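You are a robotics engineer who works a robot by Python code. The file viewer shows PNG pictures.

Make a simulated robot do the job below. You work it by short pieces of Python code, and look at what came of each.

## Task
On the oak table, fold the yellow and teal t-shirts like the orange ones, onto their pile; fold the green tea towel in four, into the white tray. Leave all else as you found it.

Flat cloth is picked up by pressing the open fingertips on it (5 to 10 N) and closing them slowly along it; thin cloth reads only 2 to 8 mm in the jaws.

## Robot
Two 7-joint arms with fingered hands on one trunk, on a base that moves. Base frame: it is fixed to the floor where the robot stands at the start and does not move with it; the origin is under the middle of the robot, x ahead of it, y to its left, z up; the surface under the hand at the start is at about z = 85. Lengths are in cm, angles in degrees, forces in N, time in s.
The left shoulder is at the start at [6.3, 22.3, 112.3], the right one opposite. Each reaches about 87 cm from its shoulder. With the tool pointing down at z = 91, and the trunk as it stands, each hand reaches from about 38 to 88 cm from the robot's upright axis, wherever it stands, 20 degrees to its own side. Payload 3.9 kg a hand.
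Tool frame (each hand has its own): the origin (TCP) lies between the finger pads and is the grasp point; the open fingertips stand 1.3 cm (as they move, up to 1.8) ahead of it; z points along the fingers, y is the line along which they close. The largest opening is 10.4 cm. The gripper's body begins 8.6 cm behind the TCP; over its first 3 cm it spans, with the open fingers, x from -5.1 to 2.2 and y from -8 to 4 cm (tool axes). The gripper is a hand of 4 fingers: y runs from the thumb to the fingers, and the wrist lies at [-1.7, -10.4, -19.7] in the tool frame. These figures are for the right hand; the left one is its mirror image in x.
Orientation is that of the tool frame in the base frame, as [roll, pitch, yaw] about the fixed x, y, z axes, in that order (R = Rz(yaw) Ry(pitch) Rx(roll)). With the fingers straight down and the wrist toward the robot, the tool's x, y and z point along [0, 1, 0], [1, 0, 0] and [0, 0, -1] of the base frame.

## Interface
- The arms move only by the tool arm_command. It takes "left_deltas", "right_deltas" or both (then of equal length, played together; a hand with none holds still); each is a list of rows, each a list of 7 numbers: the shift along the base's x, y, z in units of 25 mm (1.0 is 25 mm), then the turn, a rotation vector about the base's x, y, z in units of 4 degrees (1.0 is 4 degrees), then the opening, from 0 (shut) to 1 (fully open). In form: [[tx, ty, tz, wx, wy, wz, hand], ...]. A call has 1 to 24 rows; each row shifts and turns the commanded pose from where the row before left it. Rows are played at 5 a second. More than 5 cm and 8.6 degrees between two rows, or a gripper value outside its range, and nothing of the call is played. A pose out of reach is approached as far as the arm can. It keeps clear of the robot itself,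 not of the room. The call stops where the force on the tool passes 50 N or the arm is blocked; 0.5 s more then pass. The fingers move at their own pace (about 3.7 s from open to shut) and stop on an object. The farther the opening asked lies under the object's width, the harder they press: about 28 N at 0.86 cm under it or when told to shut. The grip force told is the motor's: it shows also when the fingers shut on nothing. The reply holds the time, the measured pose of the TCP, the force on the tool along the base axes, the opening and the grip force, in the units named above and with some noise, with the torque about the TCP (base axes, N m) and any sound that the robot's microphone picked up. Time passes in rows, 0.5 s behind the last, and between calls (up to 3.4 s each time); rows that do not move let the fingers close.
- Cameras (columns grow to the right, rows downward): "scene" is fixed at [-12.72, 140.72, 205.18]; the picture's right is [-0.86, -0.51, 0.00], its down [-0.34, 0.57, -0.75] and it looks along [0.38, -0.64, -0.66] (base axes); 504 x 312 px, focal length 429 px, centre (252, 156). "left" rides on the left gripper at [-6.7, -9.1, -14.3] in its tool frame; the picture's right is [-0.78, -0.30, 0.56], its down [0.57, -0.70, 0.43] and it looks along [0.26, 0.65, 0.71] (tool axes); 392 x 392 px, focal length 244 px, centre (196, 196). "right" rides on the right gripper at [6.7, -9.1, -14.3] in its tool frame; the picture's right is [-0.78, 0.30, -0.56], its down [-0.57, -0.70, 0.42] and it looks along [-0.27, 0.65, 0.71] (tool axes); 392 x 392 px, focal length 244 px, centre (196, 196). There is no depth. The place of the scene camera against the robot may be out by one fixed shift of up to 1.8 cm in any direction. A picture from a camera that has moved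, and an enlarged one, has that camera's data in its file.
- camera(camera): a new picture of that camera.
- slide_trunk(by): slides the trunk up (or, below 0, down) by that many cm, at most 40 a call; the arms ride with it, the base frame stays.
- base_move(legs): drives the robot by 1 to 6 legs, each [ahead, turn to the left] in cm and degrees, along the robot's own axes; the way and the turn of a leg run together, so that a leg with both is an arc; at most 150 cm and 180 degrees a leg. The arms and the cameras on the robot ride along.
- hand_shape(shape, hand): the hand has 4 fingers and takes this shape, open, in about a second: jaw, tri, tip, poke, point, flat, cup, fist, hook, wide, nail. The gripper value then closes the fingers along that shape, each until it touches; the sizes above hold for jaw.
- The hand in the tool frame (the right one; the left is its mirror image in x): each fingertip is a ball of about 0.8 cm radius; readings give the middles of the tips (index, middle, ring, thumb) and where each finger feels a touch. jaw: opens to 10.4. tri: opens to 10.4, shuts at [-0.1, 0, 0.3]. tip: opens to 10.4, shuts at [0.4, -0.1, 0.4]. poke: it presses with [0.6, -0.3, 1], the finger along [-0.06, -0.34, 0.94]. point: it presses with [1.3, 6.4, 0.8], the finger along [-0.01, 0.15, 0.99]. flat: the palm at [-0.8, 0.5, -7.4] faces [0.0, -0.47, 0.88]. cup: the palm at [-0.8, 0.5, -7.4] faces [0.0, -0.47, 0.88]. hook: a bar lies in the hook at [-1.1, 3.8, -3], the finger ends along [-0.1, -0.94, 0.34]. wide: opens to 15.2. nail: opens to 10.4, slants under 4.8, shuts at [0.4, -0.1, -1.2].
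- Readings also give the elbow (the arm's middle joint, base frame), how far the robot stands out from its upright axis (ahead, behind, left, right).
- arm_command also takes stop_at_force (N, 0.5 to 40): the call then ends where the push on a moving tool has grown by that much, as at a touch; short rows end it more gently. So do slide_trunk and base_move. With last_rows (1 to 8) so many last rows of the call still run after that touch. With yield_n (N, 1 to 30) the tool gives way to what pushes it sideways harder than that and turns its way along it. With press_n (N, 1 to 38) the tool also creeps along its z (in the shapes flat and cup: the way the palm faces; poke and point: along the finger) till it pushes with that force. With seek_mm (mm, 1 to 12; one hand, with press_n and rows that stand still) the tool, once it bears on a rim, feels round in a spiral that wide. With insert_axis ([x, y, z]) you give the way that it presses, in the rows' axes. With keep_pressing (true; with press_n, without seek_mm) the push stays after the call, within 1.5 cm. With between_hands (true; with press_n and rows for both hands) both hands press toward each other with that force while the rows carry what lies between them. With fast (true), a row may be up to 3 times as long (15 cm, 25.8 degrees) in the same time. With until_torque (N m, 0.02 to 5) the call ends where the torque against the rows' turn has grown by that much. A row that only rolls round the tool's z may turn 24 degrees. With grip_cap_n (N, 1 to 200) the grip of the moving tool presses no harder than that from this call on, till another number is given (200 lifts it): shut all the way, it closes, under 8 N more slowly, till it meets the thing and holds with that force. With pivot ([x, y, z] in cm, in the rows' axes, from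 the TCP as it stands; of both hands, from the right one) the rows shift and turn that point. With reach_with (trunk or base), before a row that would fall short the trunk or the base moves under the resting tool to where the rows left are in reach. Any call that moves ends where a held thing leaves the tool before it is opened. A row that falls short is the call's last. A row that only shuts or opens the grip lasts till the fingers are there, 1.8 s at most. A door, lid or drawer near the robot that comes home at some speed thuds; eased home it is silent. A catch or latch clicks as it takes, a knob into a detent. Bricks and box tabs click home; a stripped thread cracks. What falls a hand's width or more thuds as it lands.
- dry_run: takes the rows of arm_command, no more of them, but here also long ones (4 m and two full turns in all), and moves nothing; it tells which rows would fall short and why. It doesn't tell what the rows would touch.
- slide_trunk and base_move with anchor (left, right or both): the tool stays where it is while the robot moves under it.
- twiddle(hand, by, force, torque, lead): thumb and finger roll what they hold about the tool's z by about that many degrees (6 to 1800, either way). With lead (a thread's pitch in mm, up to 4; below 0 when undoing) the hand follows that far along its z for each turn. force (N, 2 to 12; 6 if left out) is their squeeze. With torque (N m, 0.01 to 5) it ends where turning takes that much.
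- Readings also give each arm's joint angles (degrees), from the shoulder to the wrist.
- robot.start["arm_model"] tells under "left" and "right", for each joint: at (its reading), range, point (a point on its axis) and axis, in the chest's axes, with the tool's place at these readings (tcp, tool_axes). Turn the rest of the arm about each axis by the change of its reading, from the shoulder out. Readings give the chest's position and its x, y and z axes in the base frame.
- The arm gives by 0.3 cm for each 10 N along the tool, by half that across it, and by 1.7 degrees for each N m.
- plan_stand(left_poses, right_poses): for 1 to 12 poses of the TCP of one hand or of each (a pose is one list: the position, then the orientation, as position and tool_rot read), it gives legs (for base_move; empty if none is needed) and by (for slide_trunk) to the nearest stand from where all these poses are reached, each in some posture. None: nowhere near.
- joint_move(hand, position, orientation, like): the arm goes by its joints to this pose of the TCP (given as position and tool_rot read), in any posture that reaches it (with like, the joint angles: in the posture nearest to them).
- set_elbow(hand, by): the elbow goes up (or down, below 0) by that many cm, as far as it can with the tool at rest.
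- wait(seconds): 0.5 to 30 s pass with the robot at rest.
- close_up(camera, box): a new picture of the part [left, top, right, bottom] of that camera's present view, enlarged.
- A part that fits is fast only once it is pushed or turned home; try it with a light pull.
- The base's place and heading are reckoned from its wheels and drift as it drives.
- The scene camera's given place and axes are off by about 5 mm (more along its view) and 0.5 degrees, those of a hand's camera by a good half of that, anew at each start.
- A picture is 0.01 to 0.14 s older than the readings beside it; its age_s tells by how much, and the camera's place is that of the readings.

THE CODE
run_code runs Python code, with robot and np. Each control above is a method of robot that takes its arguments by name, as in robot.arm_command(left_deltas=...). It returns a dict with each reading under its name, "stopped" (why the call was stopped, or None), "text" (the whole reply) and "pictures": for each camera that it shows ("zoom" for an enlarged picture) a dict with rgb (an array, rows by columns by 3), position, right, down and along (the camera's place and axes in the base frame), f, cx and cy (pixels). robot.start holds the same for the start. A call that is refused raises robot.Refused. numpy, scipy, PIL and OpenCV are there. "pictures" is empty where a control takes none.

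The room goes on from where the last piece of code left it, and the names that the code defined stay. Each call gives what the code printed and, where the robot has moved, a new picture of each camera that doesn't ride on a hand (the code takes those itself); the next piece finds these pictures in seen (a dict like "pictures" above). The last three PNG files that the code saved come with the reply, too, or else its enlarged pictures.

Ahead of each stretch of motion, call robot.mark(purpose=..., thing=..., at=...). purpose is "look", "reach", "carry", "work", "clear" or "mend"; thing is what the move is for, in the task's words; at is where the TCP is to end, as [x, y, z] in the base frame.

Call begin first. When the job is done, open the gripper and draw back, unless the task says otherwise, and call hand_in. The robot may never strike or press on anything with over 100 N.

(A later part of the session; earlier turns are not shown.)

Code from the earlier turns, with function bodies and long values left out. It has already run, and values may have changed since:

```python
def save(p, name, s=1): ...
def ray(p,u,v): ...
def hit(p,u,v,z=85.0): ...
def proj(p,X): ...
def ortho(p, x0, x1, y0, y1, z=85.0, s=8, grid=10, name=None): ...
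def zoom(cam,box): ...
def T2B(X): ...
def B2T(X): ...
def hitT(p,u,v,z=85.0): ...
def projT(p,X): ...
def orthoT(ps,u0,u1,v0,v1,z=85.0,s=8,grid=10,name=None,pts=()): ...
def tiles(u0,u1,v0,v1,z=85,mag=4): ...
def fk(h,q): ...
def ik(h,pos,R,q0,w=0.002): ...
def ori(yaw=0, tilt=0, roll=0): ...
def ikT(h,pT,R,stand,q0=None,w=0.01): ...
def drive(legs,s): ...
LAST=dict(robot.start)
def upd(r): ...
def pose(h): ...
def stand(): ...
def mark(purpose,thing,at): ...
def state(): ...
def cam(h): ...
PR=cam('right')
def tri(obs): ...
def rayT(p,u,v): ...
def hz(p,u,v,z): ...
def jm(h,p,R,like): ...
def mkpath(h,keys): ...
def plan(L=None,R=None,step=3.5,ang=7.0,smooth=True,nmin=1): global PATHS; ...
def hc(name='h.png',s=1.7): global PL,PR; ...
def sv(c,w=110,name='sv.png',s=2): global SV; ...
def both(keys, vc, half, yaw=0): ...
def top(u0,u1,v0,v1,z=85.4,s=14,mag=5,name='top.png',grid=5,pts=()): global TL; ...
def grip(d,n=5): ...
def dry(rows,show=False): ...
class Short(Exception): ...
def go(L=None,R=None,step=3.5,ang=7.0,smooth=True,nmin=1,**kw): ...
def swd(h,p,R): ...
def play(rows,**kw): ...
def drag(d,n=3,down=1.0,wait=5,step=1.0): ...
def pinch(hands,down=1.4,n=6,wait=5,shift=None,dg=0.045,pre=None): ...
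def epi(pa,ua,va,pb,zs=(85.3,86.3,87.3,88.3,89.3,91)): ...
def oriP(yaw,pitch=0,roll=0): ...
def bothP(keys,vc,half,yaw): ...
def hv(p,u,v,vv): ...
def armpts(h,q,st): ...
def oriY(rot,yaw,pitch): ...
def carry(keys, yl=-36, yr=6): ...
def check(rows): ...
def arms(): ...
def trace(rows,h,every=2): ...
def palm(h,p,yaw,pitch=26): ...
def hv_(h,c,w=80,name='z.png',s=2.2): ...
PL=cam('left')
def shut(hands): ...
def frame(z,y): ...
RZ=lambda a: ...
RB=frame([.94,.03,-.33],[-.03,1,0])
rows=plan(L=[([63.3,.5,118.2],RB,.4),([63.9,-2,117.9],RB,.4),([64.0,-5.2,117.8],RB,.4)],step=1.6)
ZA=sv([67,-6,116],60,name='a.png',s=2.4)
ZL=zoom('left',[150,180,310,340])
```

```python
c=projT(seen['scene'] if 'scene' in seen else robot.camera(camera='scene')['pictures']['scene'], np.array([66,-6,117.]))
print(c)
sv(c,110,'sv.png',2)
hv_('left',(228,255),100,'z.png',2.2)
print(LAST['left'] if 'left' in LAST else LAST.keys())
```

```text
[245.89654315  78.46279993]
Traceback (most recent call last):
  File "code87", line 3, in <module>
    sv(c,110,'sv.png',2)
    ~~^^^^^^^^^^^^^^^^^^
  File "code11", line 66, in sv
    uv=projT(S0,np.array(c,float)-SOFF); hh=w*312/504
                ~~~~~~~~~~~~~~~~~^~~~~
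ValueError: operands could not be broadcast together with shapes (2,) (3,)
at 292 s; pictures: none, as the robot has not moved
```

```python
sv((66,-6,117),110,'sv.png',2)
try:
    hv_('left',(66,-6.5,116.5),100,'z.png',2.2)
except Exception as e:
    print(e)
    hv_('left',(228,255),100,'z.png',2.2)
print(type(LAST), list(LAST.keys()))
print(LAST.get('text','')[:2500])
```

```text
left [213. 271.]
<class 'dict'> ['stopped', 'text', 'time', 'left_position', 'left_tool_rot', 'left_force', 'left_ft_torque', 'left_grip_width', 'left_grasp_force', 'left_shape', 'left_fingertips', 'left_joint angles', 'left_elbow', 'right_position', 'right_tool_rot', 'right_force', 'right_ft_torque', 'right_grip_width', 'right_grasp_force', 'right_shape', 'right_fingertips', 'right_joint angles', 'right_elbow', 'trunk travel left (down, up)', 'robot x, y, heading', 'stands out', 'chest position', 'chest axes', 'pictures', 'arm_model', "left joints allow a turn about the tool's z of", "right joints allow a turn about the tool's z of", 'left_mean force', 'right_mean force', 'right_touch', 'right hand out of reach, approached as far as the arm can', 'left hand out of reach, approached as far as the arm can', 'stops so far', 'left_touch']
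time: 289.2
left_position: [61.98, 16.57, 117.8]
left_tool_rot: [-179.7, 70.7, -158.1]
left_force: [0.3, 0.5, -0.4]
left_ft_torque: [0.05, -0.04, -0.02]
left_grip_width: 4.15
left_grasp_force: 0.0
left_shape: jaw
left_fingertips: [[-0.89, 2.8, 0.45], [1.05, 2.78, 0.45], [3.12, 2.9, 0.08], [0.0, -3.0, 0.27]]
left_joint angles: [25.4, 2.9, -39.5, 90.3, -55.5, -92.4, 152.4]
left_elbow: [18.59, 12.48, 110.42]
right_position: [68.56, 16.06, 143.01]
right_tool_rot: [138.4, -30.1, 98.8]
right_force: [0.2, -0.6, 0.0]
right_ft_torque: [-0.03, 0.11, 0.06]
right_grip_width: 0.38
right_grasp_force: 28.2
right_shape: jaw
right_fingertips: [[0.7, 0.95, 0.4], [-1.05, 0.88, 0.31], [-2.99, 0.39, 0.02], [-0.02, -0.06, -0.09]]
right_joint angles: [92.8, 35.9, -72.9, 95.3, 18.0, -85.2, 118.9]
right_elbow: [50.5, -26.58, 141.9]
left joints allow a turn about the tool's z of: [230.0, -30.0]
trunk travel left (down, up): [-80.9, 13.1]
robot x, y, heading: [5.71, -14.86, 21.2]
stands out: [72.0, 24.0, 29.0, 33.0]
chest position: [5.84, -14.67, 135.69]
chest axes: [[0.9322, 0.3619, -0.0002], [-0.3619, 0.9322, -0.0002], [0.0001, 0.0003, 1.0]]
stops so far: 1
at 292 s; pictures: sv.png, z.png
```

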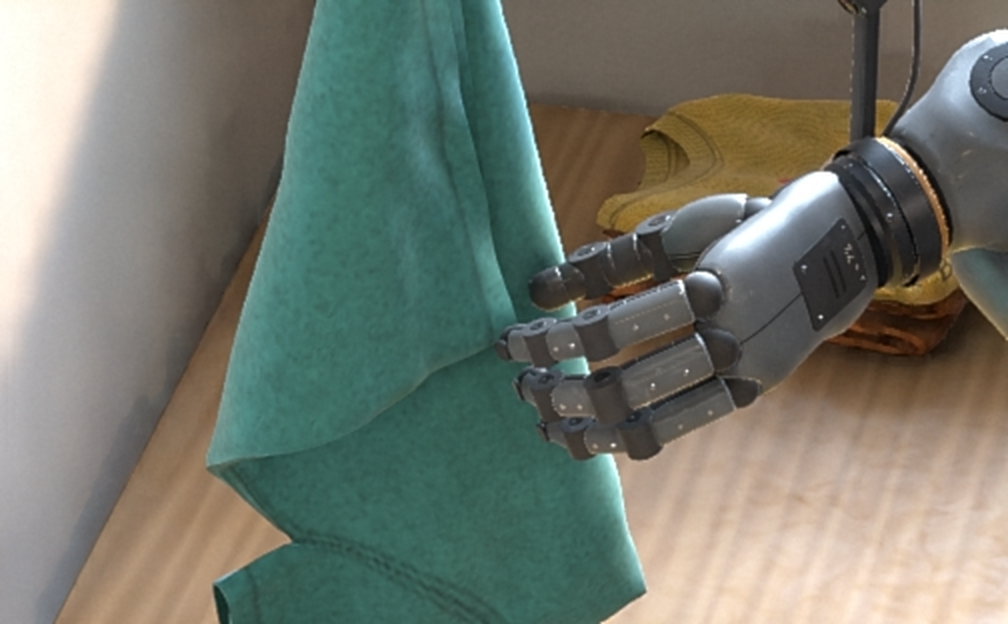

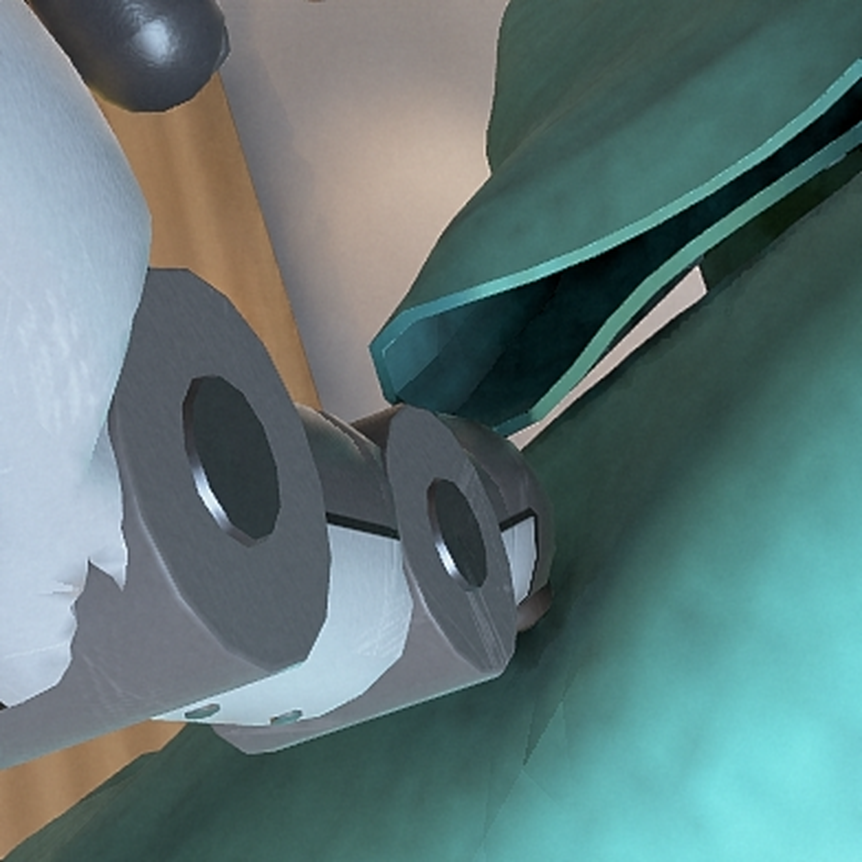

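```python
mark('reach','teal t-shirt',(67.4,-6.0,117.6))
go(L=[((64.6,-6.1,118.0),RB,0.42),((66.0,-6.3,118.0),RB,0.42)],step=1.0)
state()
hv_('left',(67,-6.5,117),130,'z.png',2.2)
sv((66,-6,117),90,'sv.png',2)
```

```text
left [ 66.   -6.3 118. ] z [ 0.94  0.03 -0.33] y [-0.03  1.   -0.  ] F [-0.  -0.1 -0.3] w 4.26 g 0.0 q [ 29.   1. -38.  85. -55. -91. 154.] el [ 23.   4. 111.]
right [ 70.  -8. 143.] z [ 0.72  0.24 -0.65] y [ 0.67 -0.47  0.57] F [ 0.1 -0.5 -0.3] w 0.38 g 27.8 q [ 93.  36. -73.  95.  18. -85. 119.] el [ 39. -42. 142.]
stand [  0.4 -15.9   1.5 135.7] stopped None t 293.5
left [200. 256.]
at 294 s; pictures: scene, z.png, sv.png
```

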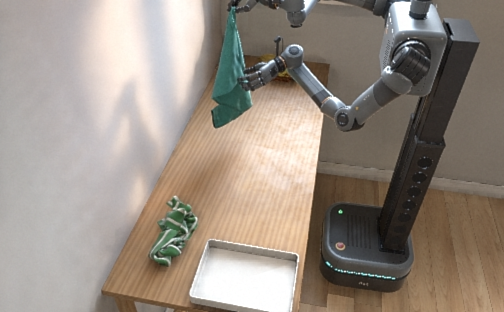

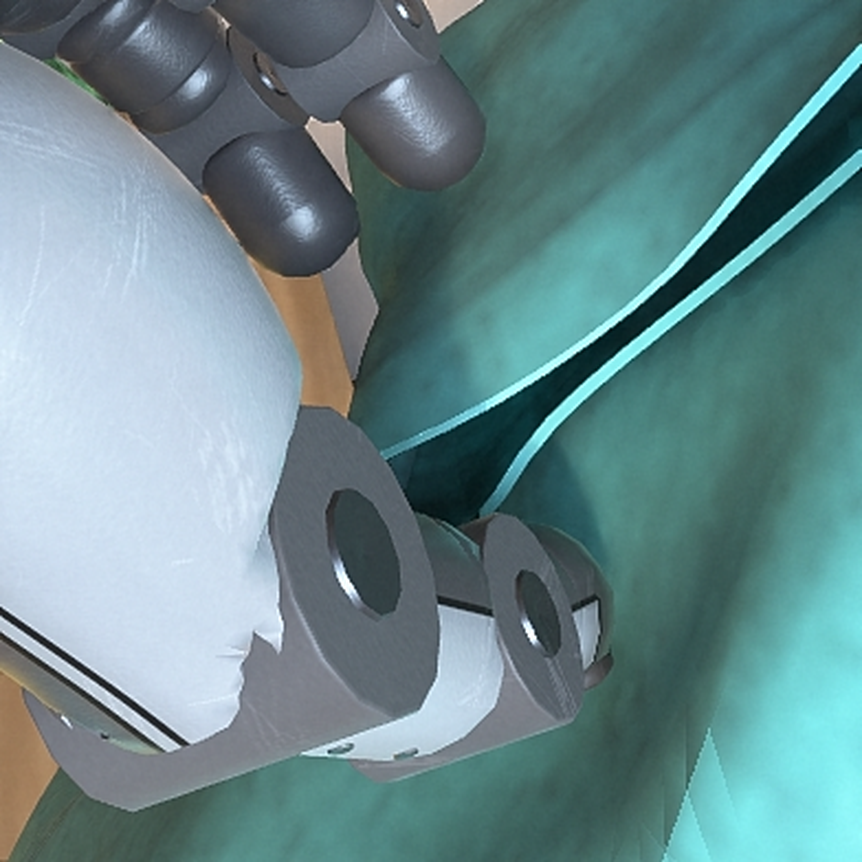

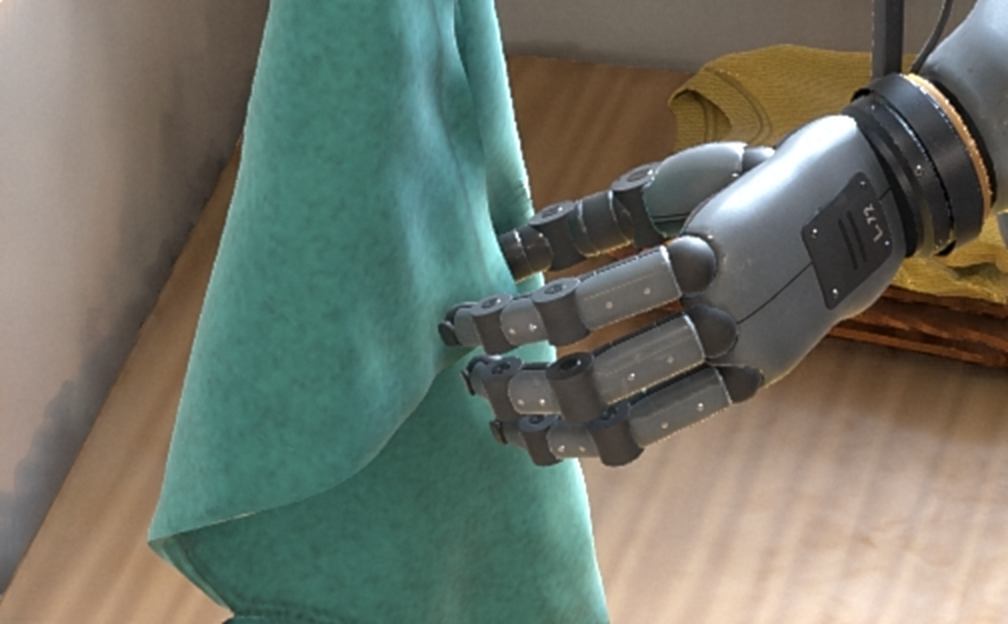

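```python
try:
    for px in [(520,290),(490,225),(440,372),(380,455)]:
        print(px, hv(SV,px[0]/2,px[1]/2,-6.5))
    print('thumb',hv(SV,510/2,255/2,-9.3),'index',hv(SV,455/2,325/2,-3.5))
except Exception as e: print(e)
print(SV['rgb'].shape)
```

```text
(520, 290) [ 65.51144681  -6.5        117.63228863]
(490, 225) [ 66.54550268  -6.5        120.09476205]
(440, 372) [ 68.46794676  -6.5        113.95044108]
(380, 455) [ 70.78157878  -6.5        110.19089978]
thumb [ 66.46908723  -9.3        117.30745592] index [ 67.17358284  -3.5        117.81002447]
(312, 504, 3)
at 294 s; pictures: none, as the robot has not moved
```

```python
go(L=[((67.4,-6.2,117.9),RB,0.40)],step=1.0)
shut(['left'])
state()
hv_('left',(67,-6.5,117),130,'z.png',2.2)
sv((66,-6,117),90,'sv.png',2)
```

```text
left [ 67.4  -6.2 117.8] z [ 0.94  0.03 -0.33] y [-0.03  1.    0.01] F [ 0.2  0.5 -0.7] w 0.46 g 27.9 q [ 31.   1. -37.  82. -54. -90. 154.] el [ 24.   4. 112.]
right [ 70.  -8. 143.] z [ 0.72  0.24 -0.65] y [ 0.67 -0.47  0.57] F [-0.  -0.4 -0.3] w 0.38 g 27.7 q [ 93.  36. -73.  95.  18. -85. 119.] el [ 39. -42. 142.]
stand [  0.4 -15.9   1.5 135.7] stopped None t 298.7
left [ 67.4  -6.2 117.8] z [ 0.94  0.03 -0.33] y [-0.03  1.    0.01] F [ 0.2  0.5 -0.7] w 0.46 g 27.9 q [ 31.   1. -37.  82. -54. -90. 154.] el [ 24.   4. 112.]
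right [ 70.  -8. 143.] z [ 0.72  0.24 -0.65] y [ 0.67 -0.47  0.57] F [-0.  -0.4 -0.3] w 0.38 g 27.7 q [ 93.  36. -73.  95.  18. -85. 119.] el [ 39. -42. 142.]
stand [  0.4 -15.9   1.5 135.7] stopped None t 298.7
left [188. 254.]
at 300 s; pictures: scene, z.png, sv.png
```

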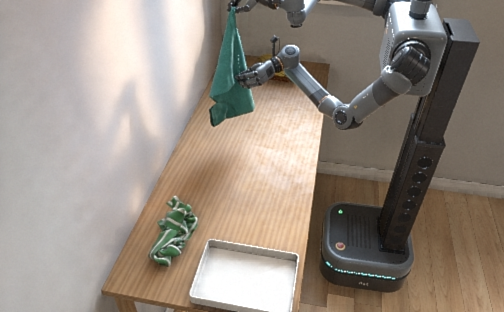

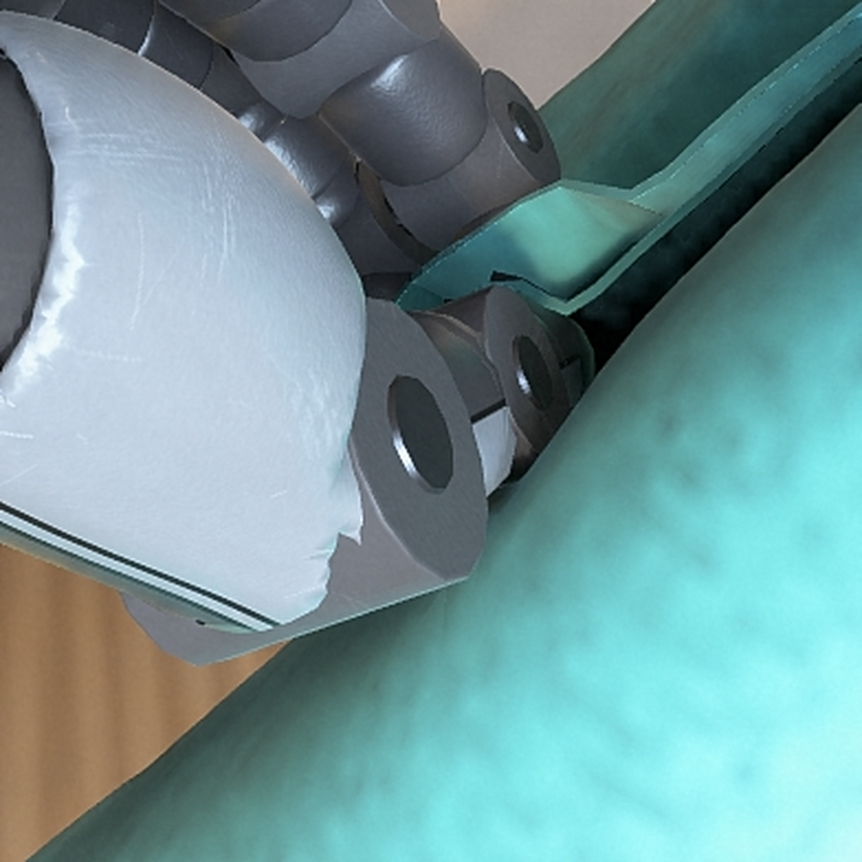

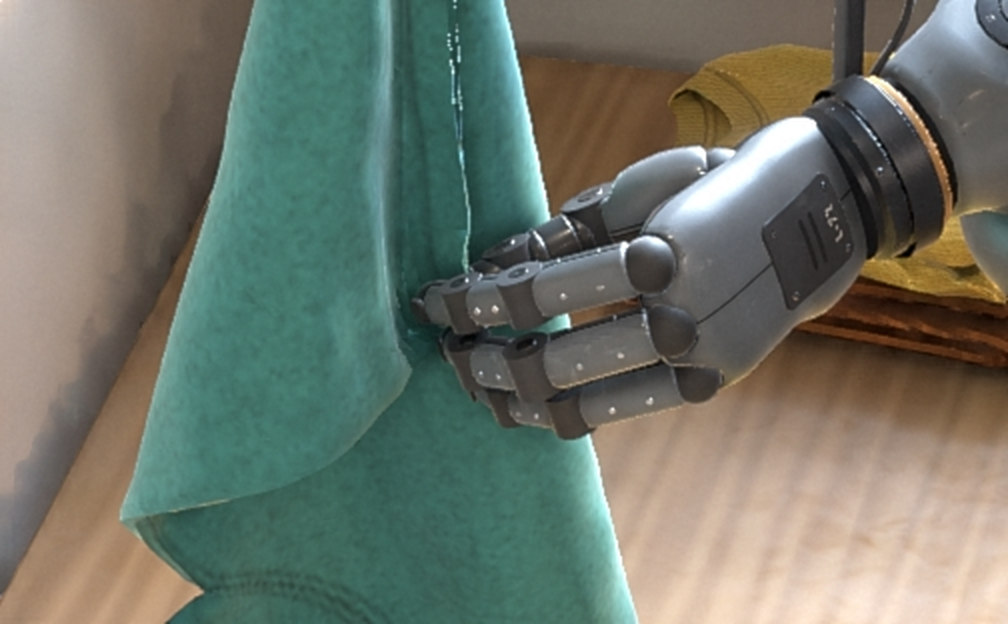

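```python
from scipy.spatial.transform import Rotation as Rot, Slerp
def slerp(Ra,Rb,t): return Slerp([0,1],Rot.from_matrix([Ra,Rb]))([t]).as_matrix()[0]
pL,RL0=pose('left'); pR,RR0=pose('right')
print(pL,pR,np.linalg.norm(pL-pR))
print(oriP(0,35).round(2), oriP(-10,35).round(2))
RLe=oriP(-5,40); RRe=oriP(5,40)
L=[];R=[]
for t in [0.2,0.4,0.6,0.8,1.0]:
    a=np.radians(90*t)
    A=pR+(np.array([56,-28.7,139])-pR)*np.array([t,t,t**2])
    d0=(pL-pR); d1=np.array([0,25.4,0])
    d=d0*np.cos(a)+d1*np.sin(a); d=d/np.linalg.norm(d)*25.3
    L.append((A+d,slerp(RL0,RLe,t),0)); R.append((A,slerp(RR0,RRe,t),0))
    print(t,(A+d).round(1),A.round(1))
rows=plan(L,R,step=3.0)
print(check(rows)); print(dry(rows))
```

```text
[ 67.40426033  -6.17295632 117.85      ] [ 69.97910166  -8.02959094 143.01      ] 25.35946568837757
[[ 0.    0.82  0.57]
 [ 1.    0.    0.  ]
 [ 0.    0.57 -0.82]] [[ 0.14  0.81  0.57]
 [ 0.98 -0.17  0.  ]
 [ 0.1   0.56 -0.82]]
0.2 [ 64.8  -2.8 119.5] [ 67.2 -12.2 142.8]
0.4 [ 62.4  -0.5 122.7] [ 64.4 -16.3 142.4]
0.6 [ 60.1   0.4 127.3] [ 61.6 -20.4 141.6]
0.8 [ 58.   -0.4 132.9] [ 58.8 -24.6 140.4]
1.0 [ 56.   -3.4 139. ] [ 56.  -28.7 139. ]
left {'elv': 4.0, 'elz': 111.0, 'w5v': -19.0, 'w5z': 117.0, 'wv': -17.0, 'wz': 123.0} [ 46.  49. -29. 138.  13. -88.  55.] 0.0
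right {'elv': -62.0, 'elz': 133.0, 'w5v': -30.0, 'w5z': 142.0, 'wv': -31.0, 'wz': 148.0} [ 49.  68. -34. 141.  21. -82.  68.] 0.5
None
True
at 300 s; pictures: scene
```

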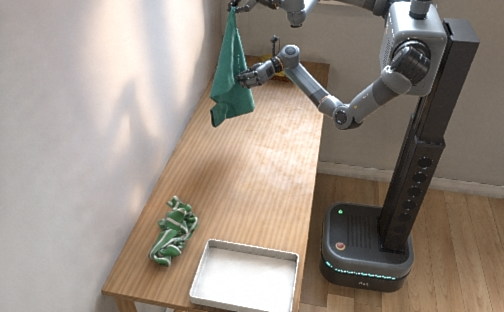

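```python
print([j['range'] for j in robot.start['arm_model']['left']['joints']] if 'joints' in robot.start['arm_model']['left'] else robot.start['arm_model']['left'])
for u,z,pit,yaw in [(44,132,0,10),(44,132,15,10),(46,132,15,15),(42,130,5,15),(44,132,10,25),(40,128,0,20)]:
    L2=L[:4]+[((54,-3.4,137),oriP(-yaw/2,30),0),((u,-3.4,z),oriP(-yaw,pit),0)]
    R2=R[:4]+[((54,-28.7,138),oriP(yaw/2,30),0),((u,-28.7,z),oriP(yaw,pit),0)]
    rows=plan(L2,R2,step=3.5)
    print(u,z,pit,yaw); check(rows); print(dry(rows))
```

```text
{'at': [-19.09, 62.98, 57.95, 131.63, 82.65, -98.19, 14.94], 'range': [[-66.0, 170.0], [-23.0, 147.0], [-147.0, 147.0], [2.0, 144.0], [-164.0, 164.0], [-115.0, 115.0], [-172.0, 172.0]], 'point': [[6.98, 15.34, 0.01], [6.31, 22.25, 0.12], [4.33, 29.88, -3.5], [1.8, 49.02, -10.29], [10.04, 49.12, -2.55], [26.94, 49.26, 14.46], [30.27, 49.23, 10.08]], 'axis': [[0.0, -0.9553, -0.2957], [0.9451, 0.0967, -0.3123], [0.228, -0.8796, 0.4175], [0.6767, -0.1652, -0.7175], [-0.6747, 0.2509, -0.6941], [-0.2057, -0.9671, -0.1496], [-0.6055, 0.0057, 0.7958]], 'slides': [False, False, False, False, False, False, False], 'tcp': [37.48, 47.44, -5.14], 'tool_axes': [[0.0005, 1.0, -0.0067], [1.0, -0.0005, 0.0046], [0.0046, -0.0067, -1.0]]}
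44 132 0 10
left {'elv': 4.0, 'elz': 111.0, 'w5v': -19.0, 'w5z': 117.0, 'wv': -17.0, 'wz': 123.0} [  53.   54.  -20.  141.   67. -112.   63.] 1.5
right {'elv': -62.0, 'elz': 124.0, 'w5v': -30.0, 'w5z': 142.0, 'wv': -32.0, 'wz': 148.0} [  51.   57.  -17.  141.   70. -112.   63.] 2.4
20 rows: ['left hand would fall short: row 20 (row 20: joint 4, 6 at its end (1 is at the shoulder); short by 1.2 cm and 2.0 degrees; another posture of the arm reaches the last pose; with reach_with the robot looks for a place from which the rows are in reach)', 'right hand would fall short: row 19, 20 (row 19: joint 4, 6 at its end (1 is at the shoulder); short by 1.9 cm and 4.0 degrees; another posture of the arm reaches the last pose; with reach_with the robot looks for a place from which the rows are in reach)']
False
44 132 15 10
left {'elv': 4.0, 'elz': 111.0, 'w5v': -19.0, 'w5z': 117.0, 'wv': -17.0, 'wz': 123.0} [  48.   43.  -22.  141.   43. -112.   53.] 5.3
right {'elv': -62.0, 'elz': 120.0, 'w5v': -30.0, 'w5z': 142.0, 'wv': -32.0, 'wz': 148.0} [  47.   47.  -19.  141.   47. -112.   53.] 6.3
19 rows: ['left hand would fall short: row 18, 19 (row 18: joint 4, 6 at its end (1 is at the shoulder); short by 1.3 cm and 1.0 degrees; another posture of the arm reaches the last pose; with reach_with the robot looks for a place from which the rows are in reach)', 'right hand would fall short: row 18, 19 (row 18: joint 4, 6 at its end (1 is at the shoulder); short by 3.2 cm and 4.0 degrees; another posture of the arm reaches the last pose; with reach_with the robot looks for a place from which the rows are in reach)']
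False
46 132 15 15
left {'elv': 4.0, 'elz': 111.0, 'w5v': -19.0, 'w5z': 117.0, 'wv': -17.0, 'wz': 123.0} [  43.   35.  -19.  141.   36. -112.   41.] 3.3
right {'elv': -62.0, 'elz': 120.0, 'w5v': -30.0, 'w5z': 142.0, 'wv': -32.0, 'wz': 148.0} [  42.   40.  -15.  141.   40. -112.   42.] 4.4
18 rows: ['left hand would fall short: row 18 (row 18: joint 4, 6 at its end (1 is at the shoulder); short by 3.1 cm and 4.0 degrees; another posture of the arm reaches the last pose; with reach_with the robot looks for a place from which the rows are in reach)', 'right hand would fall short: row 17, 18 (row 17: joint 4, 6 at its end (1 is at the shoulder); short by 0.8 cm and 1.0 degrees; another posture of the arm reaches the last pose; with reach_with the robot looks for a place from which the rows are in reach)']
False
42 130 5 15
left {'elv': 4.0, 'elz': 111.0, 'w5v': -19.0, 'w5z': 117.0, 'wv': -17.0, 'wz': 123.0} [  49.   48.  -19.  141.   60. -112.   54.] 4.8
right {'elv': -62.0, 'elz': 121.0, 'w5v': -30.0, 'w5z': 142.0, 'wv': -32.0, 'wz': 148.0} [  47.   52.  -15.  141.   64. -112.   55.] 5.7
20 rows: ['left hand would fall short: row 19, 20 (row 19: joint 4, 6 at its end (1 is at the shoulder); short by 2.7 cm and 4.0 degrees; another posture of the arm reaches the last pose; with reach_with the robot looks for a place from which the rows are in reach)', 'right hand would fall short: row 18, 19, 20 (row 18: joint 4, 6 at its end (1 is at the shoulder); short by 1.2 cm and 2.0 degrees; another posture of the arm reaches the last pose; with reach_with the robot looks for a place from which the rows are in reach)']
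False
44 132 10 25
left {'elv': 4.0, 'elz': 111.0, 'w5v': -19.0, 'w5z': 117.0, 'wv': -17.0, 'wz': 123.0} [  45.   40.  -13.  141.   54. -112.   38.] 3.4
right {'elv': -63.0, 'elz': 120.0, 'w5v': -31.0, 'w5z': 142.0, 'wv': -34.0, 'wz': 148.0} [  44.   44.   -9.  141.   58. -112.   39.] 4.3
20 rows: ['left hand would fall short: row 20 (row 20: joint 4, 6 at its end (1 is at the shoulder); short by 4.2 cm and 6.0 degrees; another posture of the arm reaches the last pose; with reach_with the robot looks for a place from which the rows are in reach)', 'right hand would fall short: row 19, 20 (row 19: joint 4, 6 at its end (1 is at the shoulder); short by 2.2 cm and 4.0 degrees; another posture of the arm reaches the last pose; with reach_with the robot looks for a place from which the rows are in reach)']
False
40 128 0 20
left {'elv': 4.0, 'elz': 111.0, 'w5v': -19.0, 'w5z': 117.0, 'wv': -17.0, 'wz': 123.0} [  46.   47.  -17.  141.   67. -112.   51.] 5.3
right {'elv': -62.0, 'elz': 122.0, 'w5v': -31.0, 'w5z': 142.0, 'wv': -33.0, 'wz': 148.0} [  44.   51.  -13.  141.   70. -112.   51.] 6.3
21 rows: ['left hand would fall short: row 19, 20, 21 (row 19: joint 4, 6 at its end (1 is at the shoulder); short by 0.5 cm and 1.0 degrees; another posture of the arm reaches the last pose; with reach_with the robot looks for a place from which the rows are in reach)', 'right hand would fall short: row 19, 20, 21 (row 19: joint 4, 6 at its end (1 is at the shoulder); short by 3.2 cm and 5.0 degrees; another posture of the arm reaches the last pose; with reach_with the robot looks for a place from which the rows are in reach)']
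False
at 300 s; pictures: scene
```

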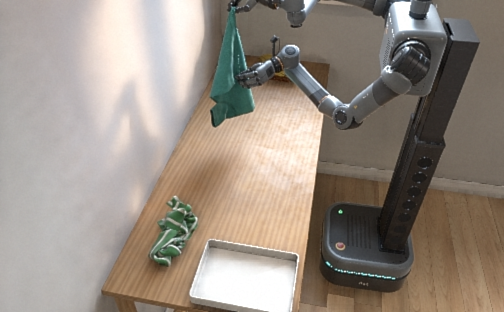

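```python
RLe=oriP(-5,30); RRe=oriP(5,30)
L=[];R=[]
for t in [0.2,0.4,0.6,0.8,1.0]:
    a=np.radians(90*t)
    A=pR+(np.array([57,-28.7,138])-pR)*np.array([t,t,t**2])
    d0=(pL-pR); d1=np.array([0,25.4,0])
    d=d0*np.cos(a)+d1*np.sin(a); d=d/np.linalg.norm(d)*25.3
    L.append((A+d,slerp(RL0,RLe,t),0)); R.append((A,slerp(RR0,RRe,t),0))
mark('work','teal t-shirt',(57,-3.4,138))
go(L,R,step=2.5)
state()
sv((57,-16,115),150,'sv.png',2)
hc('hc.png',1.7)
```

```text
left [ 57.   -3.5 138.1] z [ 0.5  -0.   -0.86] y [ 0.86 -0.09  0.5 ] F [ 0.5  0.  -0.5] w 0.06 g 27.9 q [ 51.  47. -28. 134.  24. -94.  53.] el [ 30.  24. 127.]
right [ 56.9 -28.7 138. ] z [ 0.5   0.   -0.86] y [0.86 0.09 0.5 ] F [ 0.1 -0.4  0. ] w 0.38 g 28.1 q [ 82.  88. -64. 141.  42. -70.  81.] el [ 23. -62. 145.]
stand [  0.4 -15.9   1.5 135.6] stopped None t 304.3
at 305 s; pictures: scene, sv.png, hc.png
```

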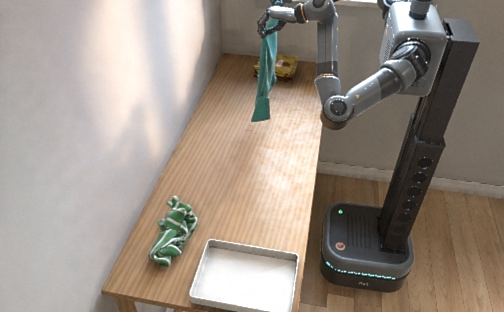

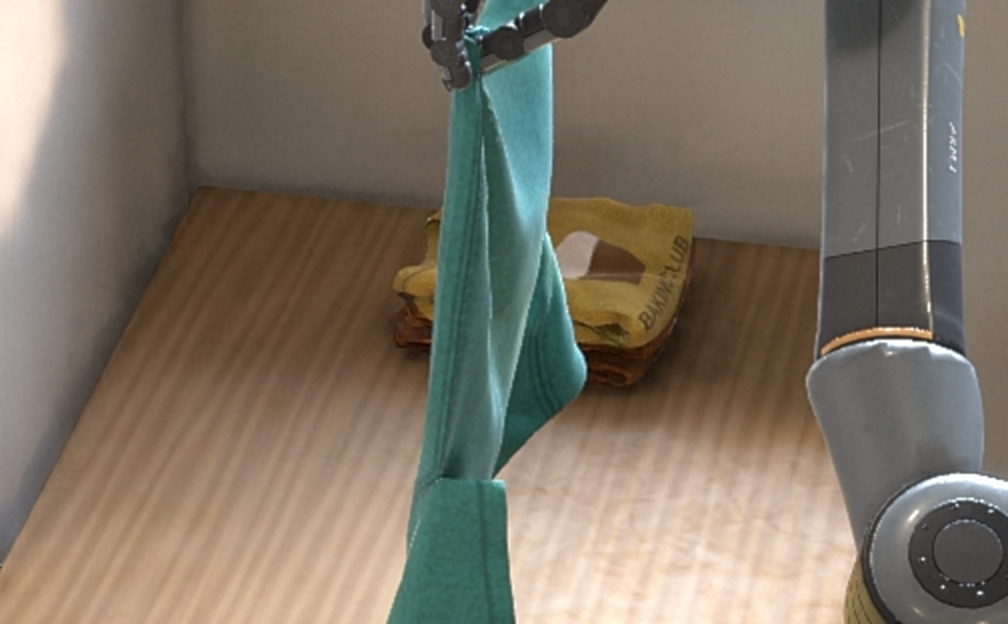

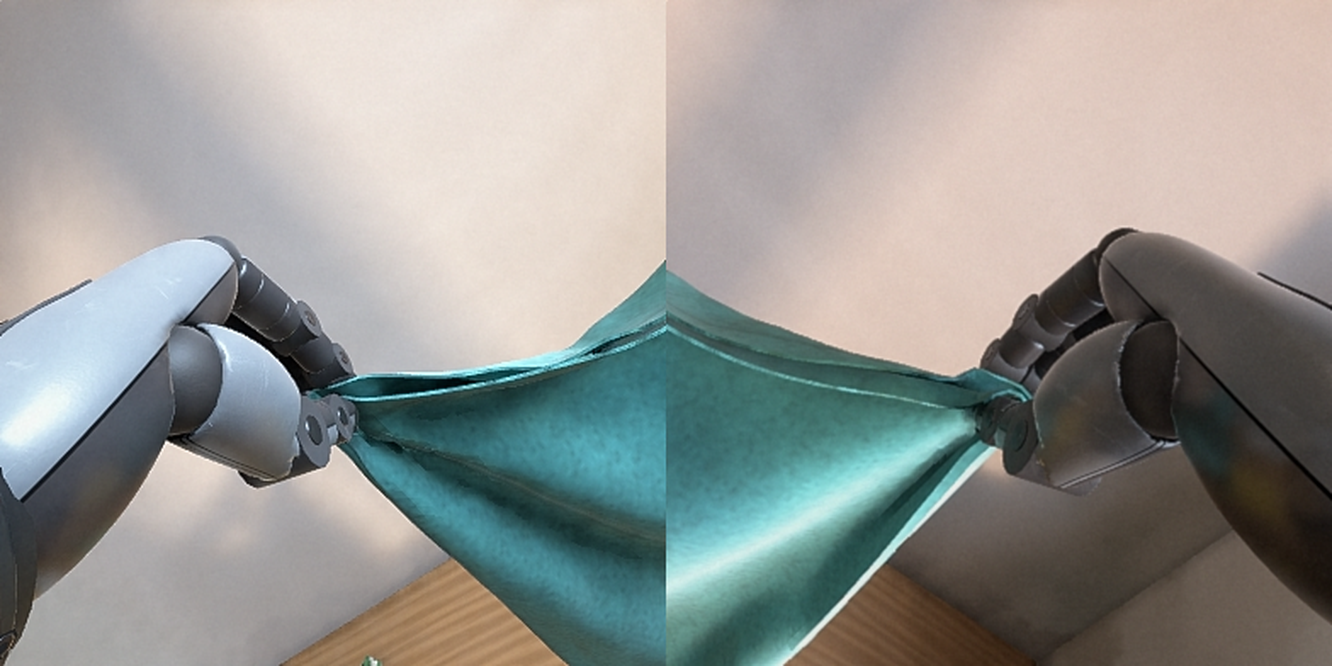

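```python
sv((57,-10,103),150,'sv.png',2)
hc('hc.png',1.7)
# hem middle
for nm,p in (('L',PL),('R',PR)):
    for X in [(57,-3.5,138),(57,-10,138),(57,-16,138),(57,-22,138),(57,-28.7,138),(53,-16,136)]:
        print(nm,X,(projT(p,np.array(X,float))*1.7).round())
```

```text
L (57, -3.5, 138) [337. 416.]
L (57, -10, 138) [459. 320.]
L (57, -16, 138) [592. 215.]
L (57, -22, 138) [748.  93.]
L (57, -28.7, 138) [958. -73.]
L (53, -16, 136) [710. 280.]
R (57, -3.5, 138) [-286.  -70.]
R (57, -10, 138) [-84.  89.]
R (57, -16, 138) [ 71. 212.]
R (57, -22, 138) [203. 316.]
R (57, -28.7, 138) [329. 415.]
R (53, -16, 136) [-48. 274.]
at 308 s; pictures: sv.png, hc.png
```

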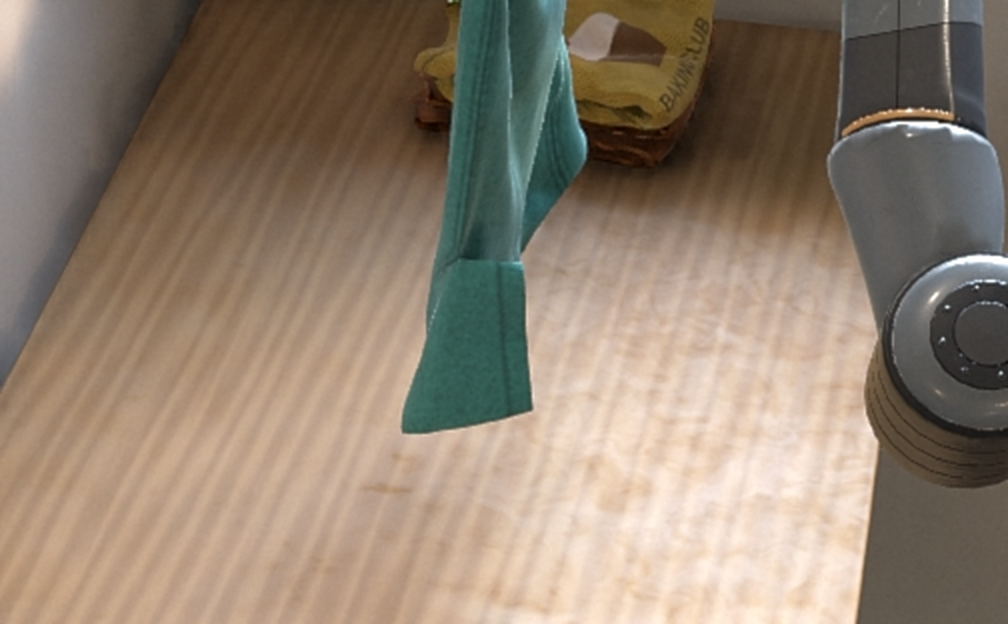

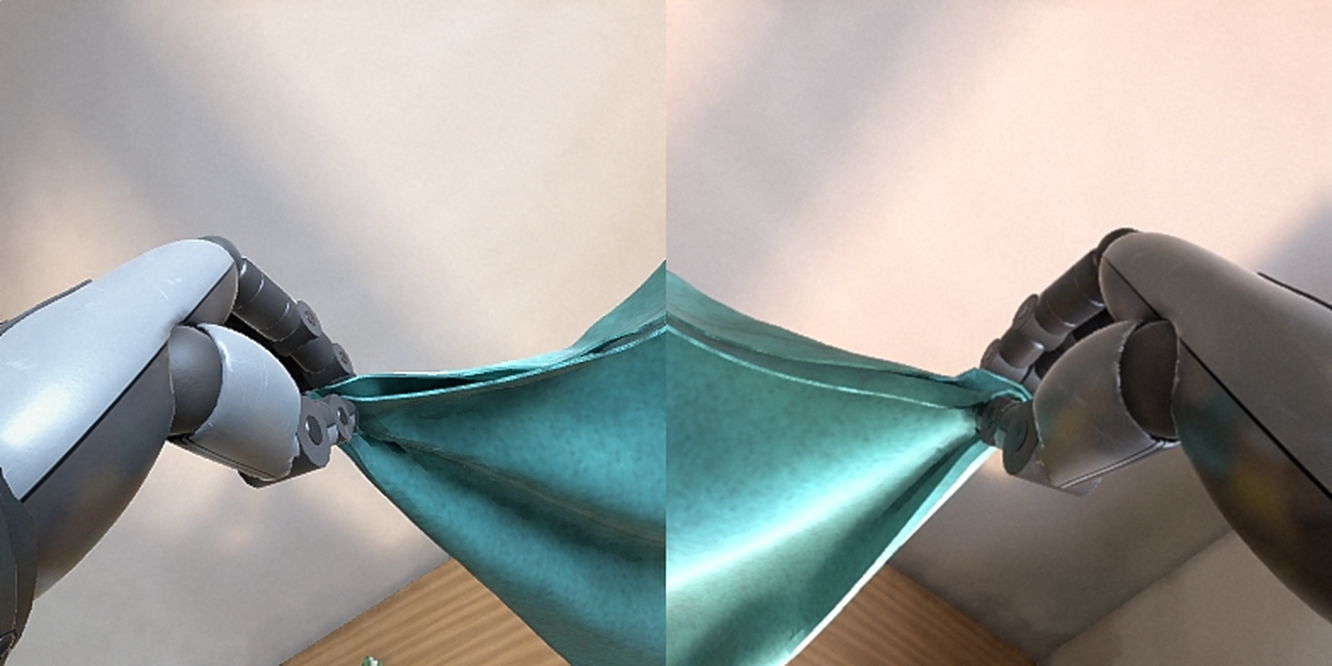

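```python
for px in [(402,432),(532,410),(470,260),(520,262)]:
    print(px,hv(SV,px[0]/2,px[1]/2,-1).round(1), hv(SV,px[0]/2,px[1]/2,2).round(1))
print(hv(SV,587/2,150/2,-33).round(1))
def bp(keys,vc,half,yaw):
    L=[((k[0],vc+half,k[1]),oriP(-yaw,k[2]),k[3] if len(k)>3 else 0) for k in keys]
    R=[((k[0],vc-half,k[1]),oriP(yaw,k[2]),k[3] if len(k)>3 else 0) for k in keys]
    return L,R
L,R=bp([(52,136,15),(48.5,134,5),(51,129,5),(60,121,5),(72,110,10)],-16.1,14,5)
rows=plan(L,R,step=3); check(rows); print(dry(rows))
```

```text
(402, 432) [61.6 -1.  99.6] [ 61.    2.  101.9]
(532, 410) [ 53.7  -1.  102.4] [ 53.3   2.  104.7]
(470, 260) [ 57.6  -1.  112.6] [ 57.1   2.  114.6]
(520, 262) [ 54.7  -1.  112.8] [ 54.3   2.  114.8]
[ 55.1 -33.  101.1]
left {'elv': 20.0, 'elz': 122.0, 'w5v': -4.0, 'w5z': 124.0, 'wv': -1.0, 'wz': 128.0} [ 47.  37. -47.  89.  25. -63.  48.] 0.0
right {'elv': -63.0, 'elz': 124.0, 'w5v': -31.0, 'w5z': 124.0, 'wv': -33.0, 'wz': 128.0} [ 47.  46. -50.  93.  28. -61.  53.] 0.0
True
at 308 s; pictures: scene
```

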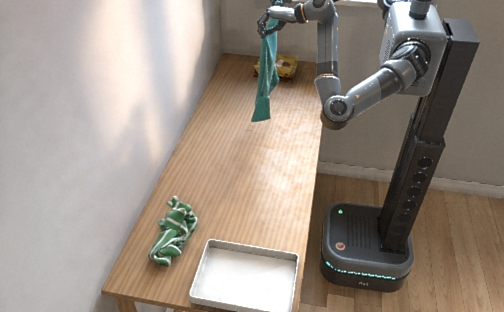

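```python
mark('work','teal t-shirt',(40.5,-2,130))
L,R=bp([(52,136,15),(48,133,4)],-16.1,13.9,5)
go(L,R,step=2.5)
state()
r=robot.base_move(legs=[[-8,0]]); upd(r); state()
hc('hc.png',1.7)
sv((42,-10,103),150,'sv.png',2)
```

```text
left [ 48.   -2.2 133. ] z [ 0.07 -0.   -1.  ] y [ 0.99 -0.09  0.07] F [ 0.4  0.2 -0.3] w 0.03 g 28.0 q [  52.   55.  -22.  140.   59. -110.   64.] el [ 28.  27. 130.]
right [ 47.9 -30.  133. ] z [ 0.07 -0.   -1.  ] y [0.99 0.09 0.07] F [-0.2 -0.2  0.1] w 0.38 g 27.9 q [ 57.  81. -27. 144.  73. -91.  70.] el [ 24. -63. 139.]
stand [  0.4 -15.9   1.5 135.7] stopped None t 309.4
left [ 39.8  -2.4 133.1] z [ 0.07 -0.   -1.  ] y [ 0.99 -0.09  0.07] F [ 0.3 -0.1 -0.2] w 0.03 g 27.9 q [  52.   55.  -22.  140.   59. -110.   64.] el [ 21.  26. 130.]
right [ 39.9 -30.2 133.1] z [ 0.07 -0.   -1.  ] y [0.99 0.09 0.07] F [-0.1 -0.6  0.2] w 0.38 g 28.6 q [ 58.  81. -27. 144.  73. -91.  70.] el [ 16. -63. 139.]
stand [ -7.4 -16.    1.8 135.8] stopped None t 311.2
at 312 s; pictures: scene, hc.png, sv.png
```

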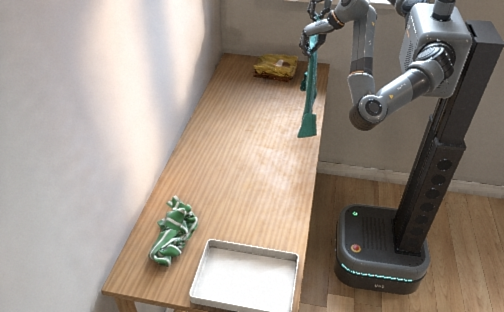

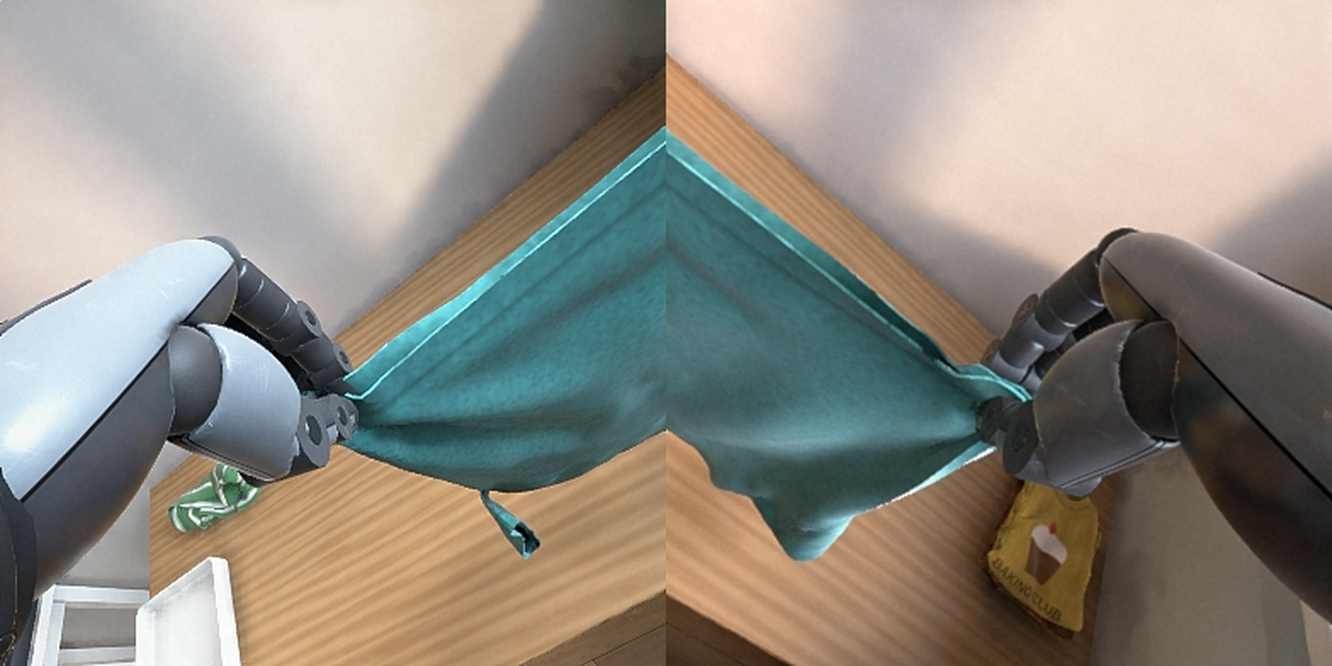

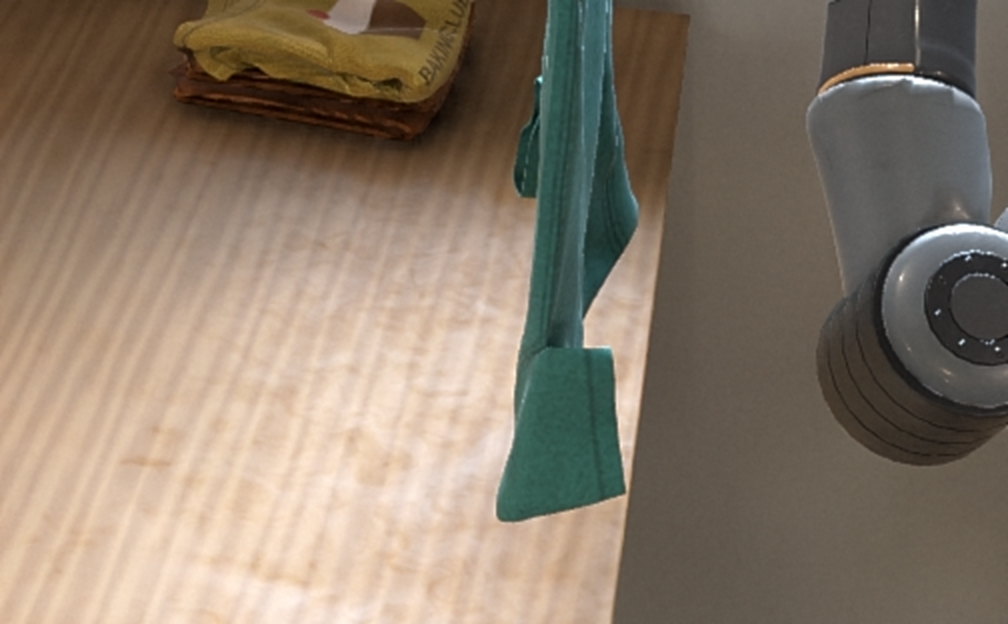

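```python
sv((40,-30,97),50,'sv.png',2)
hv_('right',(40,-28,95),130,'z.png',2.2)
hv_('left',(40,-5,95),130,'z2.png',2.2)
```

```text
right [ 59. 311.]
left [334. 309.]
at 317 s; pictures: sv.png, z.png, z2.png
```

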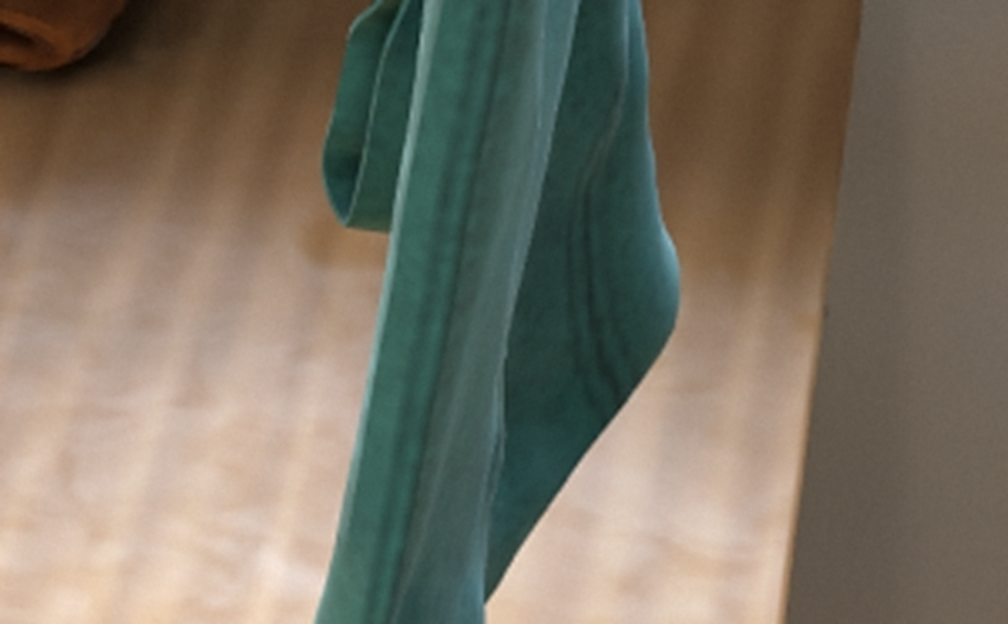

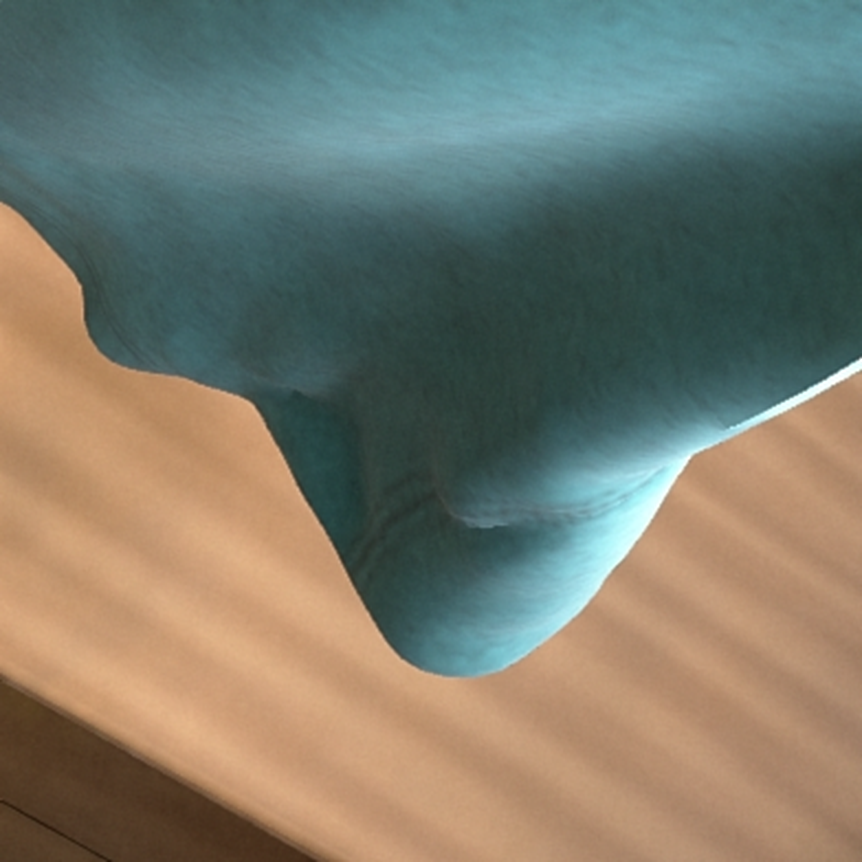

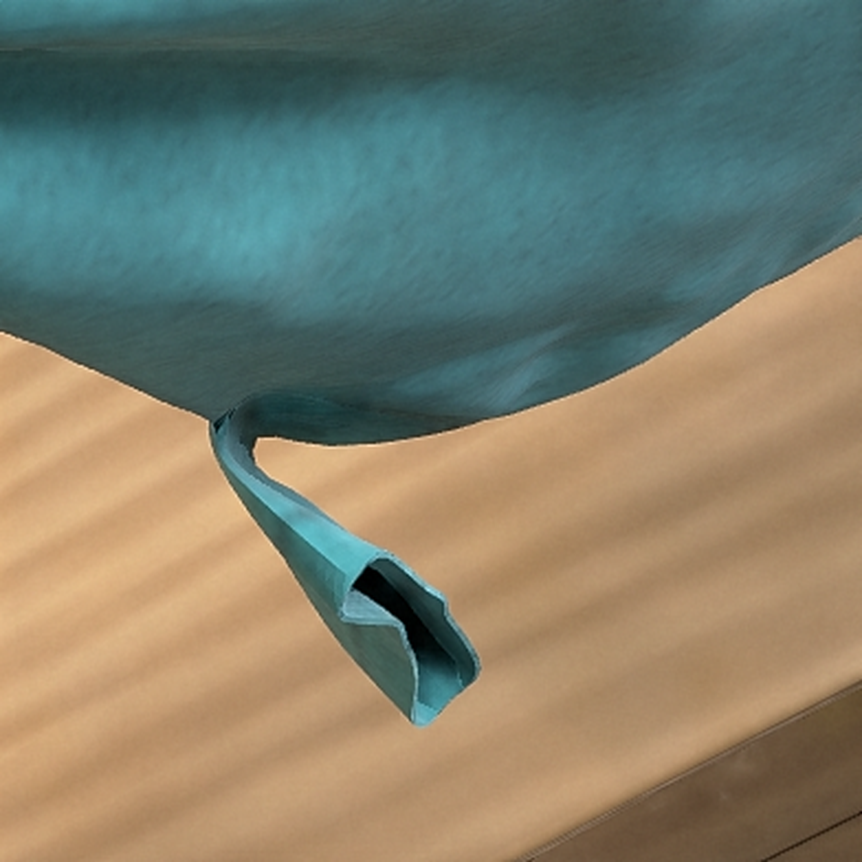

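```python
def bq(keys,half,yaw):
    L=[((k[0],k[1]+half,k[2]),oriP(-yaw,k[3]),k[4] if len(k)>4 else 0) for k in keys]
    R=[((k[0],k[1]-half,k[2]),oriP(yaw,k[3]),k[4] if len(k)>4 else 0) for k in keys]
    return L,R
mark('work','teal t-shirt',(52,0,115))
L,R=bq([(41,-20,129,4),(42,-22,126,3),(45,-20,122.5,2),(49,-16.5,118.5,2),(53,-13.5,115,2)],13.8,5)
rows=plan(L,R,step=2.2); check(rows)
go(L,R,step=2.2)
state()
sv((46,-16,95),110,'sv.png',2)
hc('hc.png',1.7)
```

```text
left {'elv': 24.0, 'elz': 125.0, 'w5v': -7.0, 'w5z': 131.0, 'wv': -5.0, 'wz': 134.0} [ 43.  53. -43. 116.  39. -78.  53.] 0.0
right {'elv': -58.0, 'elz': 118.0, 'w5v': -34.0, 'w5z': 132.0, 'wv': -38.0, 'wz': 134.0} [ 34.  36. -31. 115.  25. -91.  45.] 0.0
left [ 53.2   0.3 114.9] z [ 0.03 -0.   -1.  ] y [ 1.   -0.08  0.03] F [ 0.1 -0.3 -0.3] w 0.03 g 28.4 q [ 45.  56. -45. 116.  41. -76.  56.] el [ 18.  27. 127.]
right [ 53.3 -27.2 114.9] z [ 0.04 -0.   -1.  ] y [1.   0.08 0.03] F [ 0.1 -0.4  0.2] w 0.38 g 28.1 q [ 43.  49. -43. 116.  34. -83.  57.] el [ 21. -56. 124.]
stand [ -7.4 -16.    1.8 135.7] stopped None t 320.7
at 322 s; pictures: scene, sv.png, hc.png
```

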